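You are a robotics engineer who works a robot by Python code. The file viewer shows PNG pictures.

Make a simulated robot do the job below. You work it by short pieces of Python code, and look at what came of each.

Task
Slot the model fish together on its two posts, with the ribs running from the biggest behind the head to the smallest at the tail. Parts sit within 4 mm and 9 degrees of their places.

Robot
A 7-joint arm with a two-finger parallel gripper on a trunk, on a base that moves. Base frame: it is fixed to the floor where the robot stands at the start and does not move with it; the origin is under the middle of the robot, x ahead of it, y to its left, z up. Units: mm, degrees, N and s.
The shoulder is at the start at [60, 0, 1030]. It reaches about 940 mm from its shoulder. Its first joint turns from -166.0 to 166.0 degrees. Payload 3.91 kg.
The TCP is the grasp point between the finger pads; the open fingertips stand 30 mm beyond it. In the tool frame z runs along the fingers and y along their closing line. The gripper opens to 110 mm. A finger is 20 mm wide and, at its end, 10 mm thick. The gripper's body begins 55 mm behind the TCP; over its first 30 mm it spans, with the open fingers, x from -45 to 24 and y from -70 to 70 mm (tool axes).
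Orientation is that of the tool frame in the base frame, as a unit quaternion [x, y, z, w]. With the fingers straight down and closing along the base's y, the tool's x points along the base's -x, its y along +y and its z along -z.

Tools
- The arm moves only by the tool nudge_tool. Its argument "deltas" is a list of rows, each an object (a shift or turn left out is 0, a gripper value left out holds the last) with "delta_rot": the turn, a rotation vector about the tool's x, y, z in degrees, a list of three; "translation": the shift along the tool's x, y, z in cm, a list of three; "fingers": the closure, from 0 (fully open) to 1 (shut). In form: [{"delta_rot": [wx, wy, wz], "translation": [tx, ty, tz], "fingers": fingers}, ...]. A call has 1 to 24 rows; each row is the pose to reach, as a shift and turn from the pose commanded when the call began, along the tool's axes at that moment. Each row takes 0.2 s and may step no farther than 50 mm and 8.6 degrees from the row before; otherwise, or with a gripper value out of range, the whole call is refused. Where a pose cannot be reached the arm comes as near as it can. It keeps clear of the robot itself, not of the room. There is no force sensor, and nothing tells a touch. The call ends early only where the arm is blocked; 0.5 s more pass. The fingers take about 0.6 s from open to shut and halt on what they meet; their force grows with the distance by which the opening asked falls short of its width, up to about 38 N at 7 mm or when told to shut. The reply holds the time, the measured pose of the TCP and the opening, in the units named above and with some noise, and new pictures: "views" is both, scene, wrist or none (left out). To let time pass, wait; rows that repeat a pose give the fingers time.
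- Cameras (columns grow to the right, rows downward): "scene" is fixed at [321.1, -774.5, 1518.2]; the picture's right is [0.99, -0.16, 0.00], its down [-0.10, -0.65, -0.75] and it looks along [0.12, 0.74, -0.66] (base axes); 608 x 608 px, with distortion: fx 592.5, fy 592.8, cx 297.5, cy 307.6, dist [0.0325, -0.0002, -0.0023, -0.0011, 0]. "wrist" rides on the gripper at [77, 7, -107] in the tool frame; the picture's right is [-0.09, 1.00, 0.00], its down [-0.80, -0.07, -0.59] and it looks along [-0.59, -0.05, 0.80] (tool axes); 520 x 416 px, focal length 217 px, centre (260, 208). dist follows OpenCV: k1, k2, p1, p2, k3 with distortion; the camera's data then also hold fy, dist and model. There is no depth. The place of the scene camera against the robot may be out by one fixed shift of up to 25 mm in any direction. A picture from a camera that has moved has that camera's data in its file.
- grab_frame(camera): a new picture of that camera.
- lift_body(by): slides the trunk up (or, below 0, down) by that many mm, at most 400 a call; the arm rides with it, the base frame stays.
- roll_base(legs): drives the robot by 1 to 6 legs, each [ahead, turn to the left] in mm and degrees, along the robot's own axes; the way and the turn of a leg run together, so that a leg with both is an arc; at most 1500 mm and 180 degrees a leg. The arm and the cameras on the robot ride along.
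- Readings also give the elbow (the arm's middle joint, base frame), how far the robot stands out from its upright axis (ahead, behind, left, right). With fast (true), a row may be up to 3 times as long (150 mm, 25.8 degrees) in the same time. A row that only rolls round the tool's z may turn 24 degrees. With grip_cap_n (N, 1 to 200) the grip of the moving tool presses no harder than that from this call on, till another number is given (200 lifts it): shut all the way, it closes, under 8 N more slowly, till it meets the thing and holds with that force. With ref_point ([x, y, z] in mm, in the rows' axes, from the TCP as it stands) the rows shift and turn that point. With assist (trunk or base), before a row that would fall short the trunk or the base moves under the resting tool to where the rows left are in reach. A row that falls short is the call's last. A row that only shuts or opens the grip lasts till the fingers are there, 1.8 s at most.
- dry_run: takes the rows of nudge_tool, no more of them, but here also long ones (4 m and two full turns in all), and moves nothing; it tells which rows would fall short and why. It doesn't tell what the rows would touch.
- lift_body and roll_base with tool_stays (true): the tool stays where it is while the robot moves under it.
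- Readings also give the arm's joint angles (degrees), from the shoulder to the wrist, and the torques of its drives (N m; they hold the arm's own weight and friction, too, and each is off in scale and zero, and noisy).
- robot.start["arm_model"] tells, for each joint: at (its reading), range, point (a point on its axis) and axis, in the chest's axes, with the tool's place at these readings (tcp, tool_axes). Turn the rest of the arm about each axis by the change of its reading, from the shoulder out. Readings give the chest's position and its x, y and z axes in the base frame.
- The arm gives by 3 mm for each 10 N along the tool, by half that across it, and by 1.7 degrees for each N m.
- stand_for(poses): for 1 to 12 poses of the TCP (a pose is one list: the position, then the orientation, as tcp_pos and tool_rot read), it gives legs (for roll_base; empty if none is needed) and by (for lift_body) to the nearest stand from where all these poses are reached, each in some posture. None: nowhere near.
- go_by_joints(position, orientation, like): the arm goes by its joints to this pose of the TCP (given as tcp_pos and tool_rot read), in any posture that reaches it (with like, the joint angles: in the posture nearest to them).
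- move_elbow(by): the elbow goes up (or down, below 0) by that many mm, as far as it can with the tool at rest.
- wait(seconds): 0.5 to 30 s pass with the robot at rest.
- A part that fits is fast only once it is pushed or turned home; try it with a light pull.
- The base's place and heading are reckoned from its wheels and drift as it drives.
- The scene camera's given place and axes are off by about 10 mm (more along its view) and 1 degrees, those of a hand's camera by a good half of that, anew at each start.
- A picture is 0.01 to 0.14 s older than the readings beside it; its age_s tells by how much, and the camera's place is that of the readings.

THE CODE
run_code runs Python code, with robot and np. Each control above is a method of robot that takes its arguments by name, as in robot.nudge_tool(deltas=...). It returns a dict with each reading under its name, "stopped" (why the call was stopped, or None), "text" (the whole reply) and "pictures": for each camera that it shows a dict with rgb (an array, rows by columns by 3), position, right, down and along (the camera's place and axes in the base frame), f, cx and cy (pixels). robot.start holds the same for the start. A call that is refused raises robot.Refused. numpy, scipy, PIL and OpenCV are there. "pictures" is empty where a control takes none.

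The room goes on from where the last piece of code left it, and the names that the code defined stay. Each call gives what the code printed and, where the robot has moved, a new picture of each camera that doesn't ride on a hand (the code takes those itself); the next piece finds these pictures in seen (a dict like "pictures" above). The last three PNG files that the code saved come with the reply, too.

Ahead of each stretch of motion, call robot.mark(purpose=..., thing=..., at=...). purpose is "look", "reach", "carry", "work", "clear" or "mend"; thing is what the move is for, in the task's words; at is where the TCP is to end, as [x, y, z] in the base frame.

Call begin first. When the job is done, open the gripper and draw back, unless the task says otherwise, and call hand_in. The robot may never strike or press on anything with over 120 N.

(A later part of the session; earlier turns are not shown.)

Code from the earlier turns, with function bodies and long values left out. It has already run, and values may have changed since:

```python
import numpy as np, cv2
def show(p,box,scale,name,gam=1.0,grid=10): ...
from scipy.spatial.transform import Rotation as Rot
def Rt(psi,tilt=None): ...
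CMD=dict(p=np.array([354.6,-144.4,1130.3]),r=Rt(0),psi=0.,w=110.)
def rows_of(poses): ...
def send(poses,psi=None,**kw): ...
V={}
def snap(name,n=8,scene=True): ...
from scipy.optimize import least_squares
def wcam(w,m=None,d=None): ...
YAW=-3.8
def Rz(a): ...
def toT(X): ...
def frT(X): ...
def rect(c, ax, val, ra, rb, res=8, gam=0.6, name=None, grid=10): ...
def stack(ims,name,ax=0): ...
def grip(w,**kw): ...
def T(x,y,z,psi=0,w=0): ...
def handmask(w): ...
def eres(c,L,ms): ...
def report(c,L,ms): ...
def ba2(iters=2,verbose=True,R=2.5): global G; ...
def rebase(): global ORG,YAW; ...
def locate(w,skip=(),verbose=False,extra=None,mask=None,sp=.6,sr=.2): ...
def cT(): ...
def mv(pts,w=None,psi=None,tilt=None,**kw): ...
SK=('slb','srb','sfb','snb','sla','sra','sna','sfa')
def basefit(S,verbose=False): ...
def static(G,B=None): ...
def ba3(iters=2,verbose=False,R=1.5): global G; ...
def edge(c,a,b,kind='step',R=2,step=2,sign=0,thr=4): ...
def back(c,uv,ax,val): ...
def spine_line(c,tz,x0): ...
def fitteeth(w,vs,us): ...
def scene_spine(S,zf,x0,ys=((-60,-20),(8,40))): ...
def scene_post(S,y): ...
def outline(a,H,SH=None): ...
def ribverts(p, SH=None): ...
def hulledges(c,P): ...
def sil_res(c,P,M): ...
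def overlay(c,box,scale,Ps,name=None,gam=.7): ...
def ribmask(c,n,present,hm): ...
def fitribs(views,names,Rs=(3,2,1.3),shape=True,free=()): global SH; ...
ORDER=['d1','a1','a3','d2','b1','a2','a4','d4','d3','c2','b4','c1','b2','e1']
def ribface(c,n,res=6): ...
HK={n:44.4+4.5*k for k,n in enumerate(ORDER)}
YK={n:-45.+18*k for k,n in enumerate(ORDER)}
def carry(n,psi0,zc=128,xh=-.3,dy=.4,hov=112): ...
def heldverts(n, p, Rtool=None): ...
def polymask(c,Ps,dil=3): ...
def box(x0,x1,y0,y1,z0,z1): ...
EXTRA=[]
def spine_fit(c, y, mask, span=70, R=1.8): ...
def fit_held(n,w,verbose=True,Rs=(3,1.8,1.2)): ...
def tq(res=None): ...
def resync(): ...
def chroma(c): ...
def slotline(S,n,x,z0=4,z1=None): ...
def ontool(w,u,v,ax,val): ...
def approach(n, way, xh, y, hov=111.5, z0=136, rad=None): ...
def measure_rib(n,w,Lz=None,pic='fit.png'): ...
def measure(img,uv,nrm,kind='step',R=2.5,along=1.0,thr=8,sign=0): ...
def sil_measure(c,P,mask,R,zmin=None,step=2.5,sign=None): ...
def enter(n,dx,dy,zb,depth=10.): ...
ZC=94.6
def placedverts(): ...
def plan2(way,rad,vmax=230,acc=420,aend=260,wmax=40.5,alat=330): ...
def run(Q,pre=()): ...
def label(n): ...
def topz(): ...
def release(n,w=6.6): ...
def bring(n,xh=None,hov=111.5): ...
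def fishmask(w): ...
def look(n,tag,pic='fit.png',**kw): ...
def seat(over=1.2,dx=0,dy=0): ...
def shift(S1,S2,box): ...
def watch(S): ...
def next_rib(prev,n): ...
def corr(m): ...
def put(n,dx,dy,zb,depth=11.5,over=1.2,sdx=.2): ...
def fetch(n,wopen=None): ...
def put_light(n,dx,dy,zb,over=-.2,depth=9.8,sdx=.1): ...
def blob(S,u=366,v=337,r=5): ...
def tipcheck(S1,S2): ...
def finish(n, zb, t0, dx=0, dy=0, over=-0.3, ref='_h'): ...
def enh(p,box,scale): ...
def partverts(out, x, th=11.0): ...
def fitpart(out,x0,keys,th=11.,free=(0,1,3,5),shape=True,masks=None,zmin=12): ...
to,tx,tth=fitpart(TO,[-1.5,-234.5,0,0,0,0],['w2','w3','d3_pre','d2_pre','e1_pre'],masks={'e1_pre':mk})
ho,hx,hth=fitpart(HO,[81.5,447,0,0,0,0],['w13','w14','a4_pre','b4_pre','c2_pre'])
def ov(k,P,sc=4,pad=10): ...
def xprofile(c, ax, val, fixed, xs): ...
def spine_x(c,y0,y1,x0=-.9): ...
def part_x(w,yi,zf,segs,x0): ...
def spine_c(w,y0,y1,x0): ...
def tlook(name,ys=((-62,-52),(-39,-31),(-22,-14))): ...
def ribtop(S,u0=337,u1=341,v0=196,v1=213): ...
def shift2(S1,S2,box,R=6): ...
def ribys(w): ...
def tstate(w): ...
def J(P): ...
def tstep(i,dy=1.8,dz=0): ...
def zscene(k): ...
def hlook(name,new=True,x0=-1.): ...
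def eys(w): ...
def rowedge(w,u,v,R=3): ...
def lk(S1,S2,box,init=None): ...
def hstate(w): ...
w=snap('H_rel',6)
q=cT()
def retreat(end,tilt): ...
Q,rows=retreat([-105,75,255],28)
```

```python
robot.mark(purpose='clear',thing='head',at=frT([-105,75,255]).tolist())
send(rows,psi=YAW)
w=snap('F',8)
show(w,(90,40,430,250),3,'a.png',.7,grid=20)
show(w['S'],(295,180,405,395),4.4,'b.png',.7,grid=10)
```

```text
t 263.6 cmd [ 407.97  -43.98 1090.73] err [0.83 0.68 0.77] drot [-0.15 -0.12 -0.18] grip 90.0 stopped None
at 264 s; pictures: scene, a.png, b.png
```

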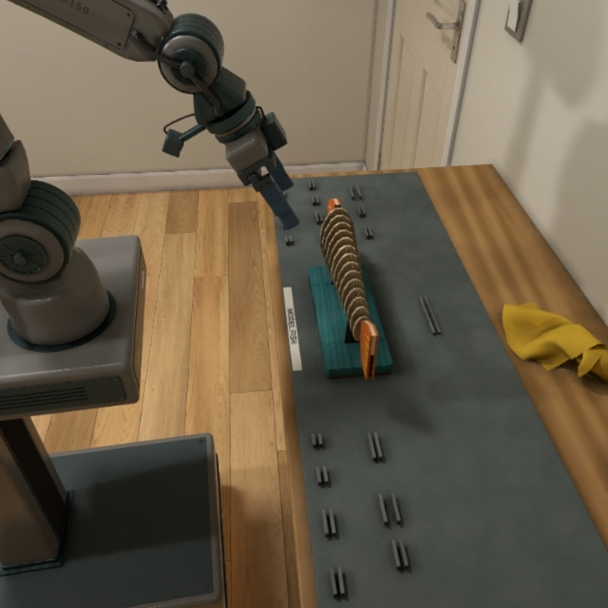

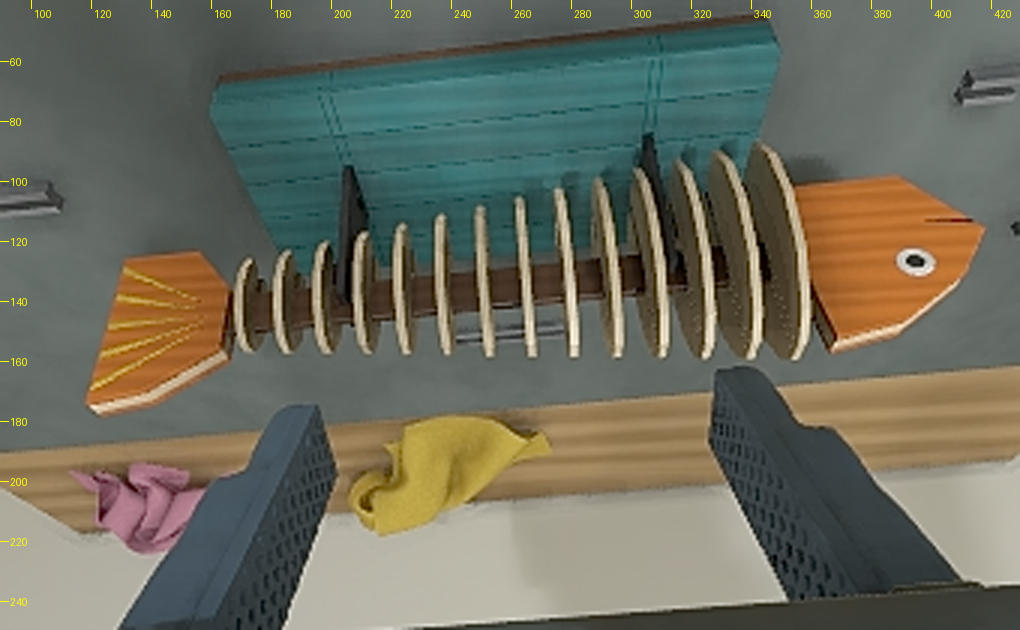

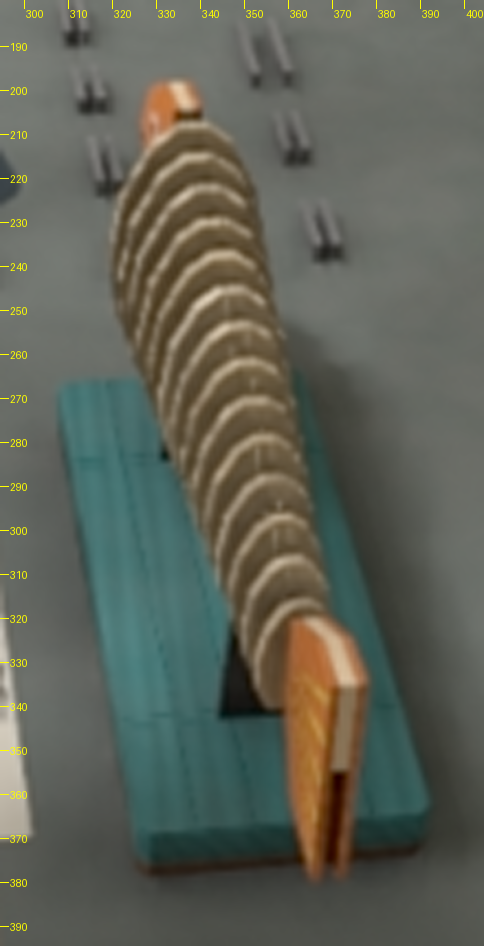

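```python
w=V['F']; EXTRA[:]=[partverts(to,np.array([.7,-55.1,58.8,0,0,0.])),partverts(ho,np.array([-1.2,200.8,55.9,0,0,0.]))]
t,r=locate(w,SK,mask=fishmask(w)); c=wcam(w)
A=rect(c,0,-2.3,(-120,290),(30,160),2.5,.7,grid=20)
B=overlay(c,np.array([110,70,425,185]),3.25,placedverts())
stack([A,B],'a.png',0)
# spine's lower near edge between the ribs
pts=[]
for y in np.arange(18,130,18.):
    uv=edge(chroma(c),[-2.3,y-2.5,86.4],[-2.3,y+2.5,86.4],R=2.5,step=.7)
    if len(uv): pts.append((y,back(c,uv,0,-1.5-.007*y)[:,2].mean()))
pts=np.array(pts); print('spine lower edge',pts.round(1).tolist(),'slope deg',np.degrees(np.polyfit(pts[:,0],pts[:,1],1)[0]).round(2))
for n in ORDER:
    x=np.array([-.3,YK[n]+.5,ZC-HK[n]/2,0,0,0.]); x0=x.copy()
    for R in(2.5,1.5):
        M=sil_measure(c,heldverts(n,x),handmask(w),R,step=.8)
        def f(k):
            e=sil_res(c,heldverts(n,np.r_[x0[0],k,x0[3:]]),M); return np.r_[e/np.sqrt(1+(e/.5)**2),.05*(k-x0[1:3])]
        x[1:3]=least_squares(f,x[1:3]).x
    print(n,'H',HK[n],'dy dz',(x-x0)[1:3].round(1),len(M))
for nm,o,x0 in(('tail',to,[.7,-55.1,58.8]),('head',ho,[-1.2,200.8,55.9])):
    x=np.r_[x0,0,0,0.]
    for R in(3,1.5):
        M=sil_measure(chroma(c),partverts(o,x),handmask(w)|polymask(c,placedverts()[:14],3),R,step=1)
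        def f(k):
            e=sil_res(c,partverts(o,np.r_[x[0],k[:2],0,k[2],0]),M); return e/np.sqrt(1+(e/.5)**2)
        k=least_squares(f,x[[1,2,4]]).x; x[[1,2,4]]=k
    print(nm,'y z pitch',k.round(1),len(M))
```

```text
tool [-104.53   75.81  254.67] rot [ -1.86 -27.84  -0.17] minus cmd [ 0.47  0.81 -0.33] d [-0.11  0.37 -0.39 -0.08  0.19 -0.08]
spine lower edge [[18.0, 86.8], [36.0, 86.3], [54.0, 86.7], [72.0, 86.8], [90.0, 86.7], [108.0, 87.0], [126.0, 87.0]] slope deg 0.23
d1 H 44.4 dy dz [-0.2  0.4] 24
a1 H 48.9 dy dz [-0.3  0. ] 28
a3 H 53.4 dy dz [-0.4 -0.5] 45
d2 H 57.9 dy dz [-0.3 -0.8] 44
b1 H 62.4 dy dz [-0.4 -0.5] 41
a2 H 66.9 dy dz [-0.2 -0.3] 47
a4 H 71.4 dy dz [-0.1  0.7] 64
d4 H 75.9 dy dz [-0.5  0.1] 100
d3 H 80.4 dy dz [-0.6  0. ] 76
c2 H 84.9 dy dz [-0.5 -0.1] 80
b4 H 89.4 dy dz [-0.2 -0.9] 86
c1 H 93.9 dy dz [-0.1 -0.9] 82
b2 H 98.4 dy dz [-0.  -1.4] 100
e1 H 102.9 dy dz [ 0.1 -1.5] 98
tail y z pitch [-54.5  60.4  -0.9] 137
head y z pitch [199.1  57.6  -1.2] 131
at 264 s; pictures: a.png
```

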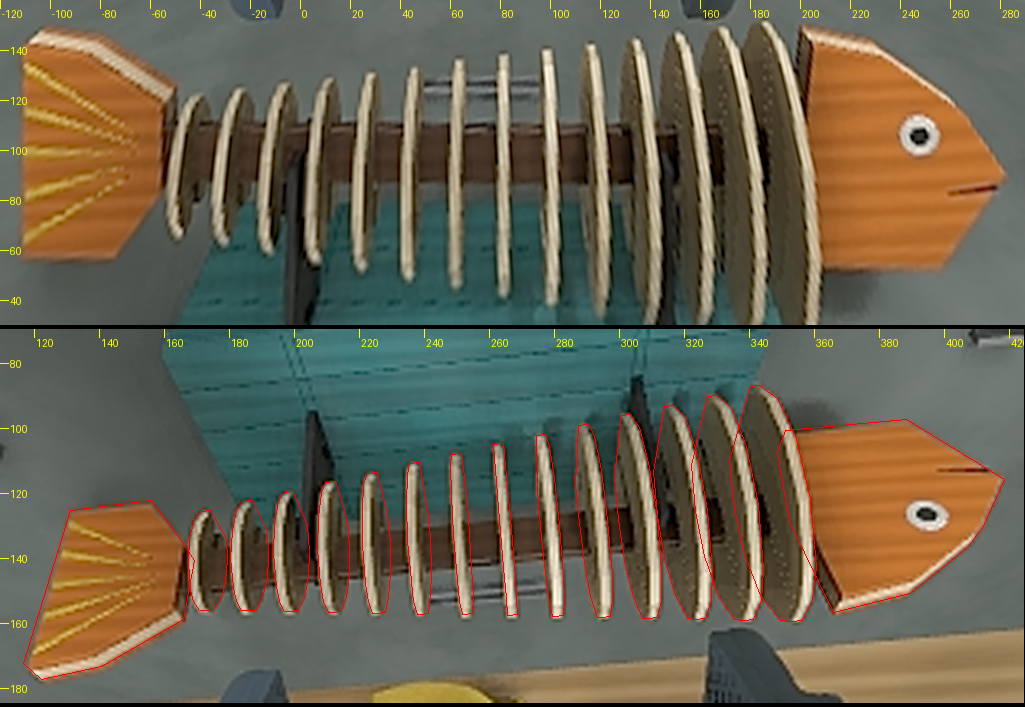

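Request:
hand_in()

```text
Handed in.
```

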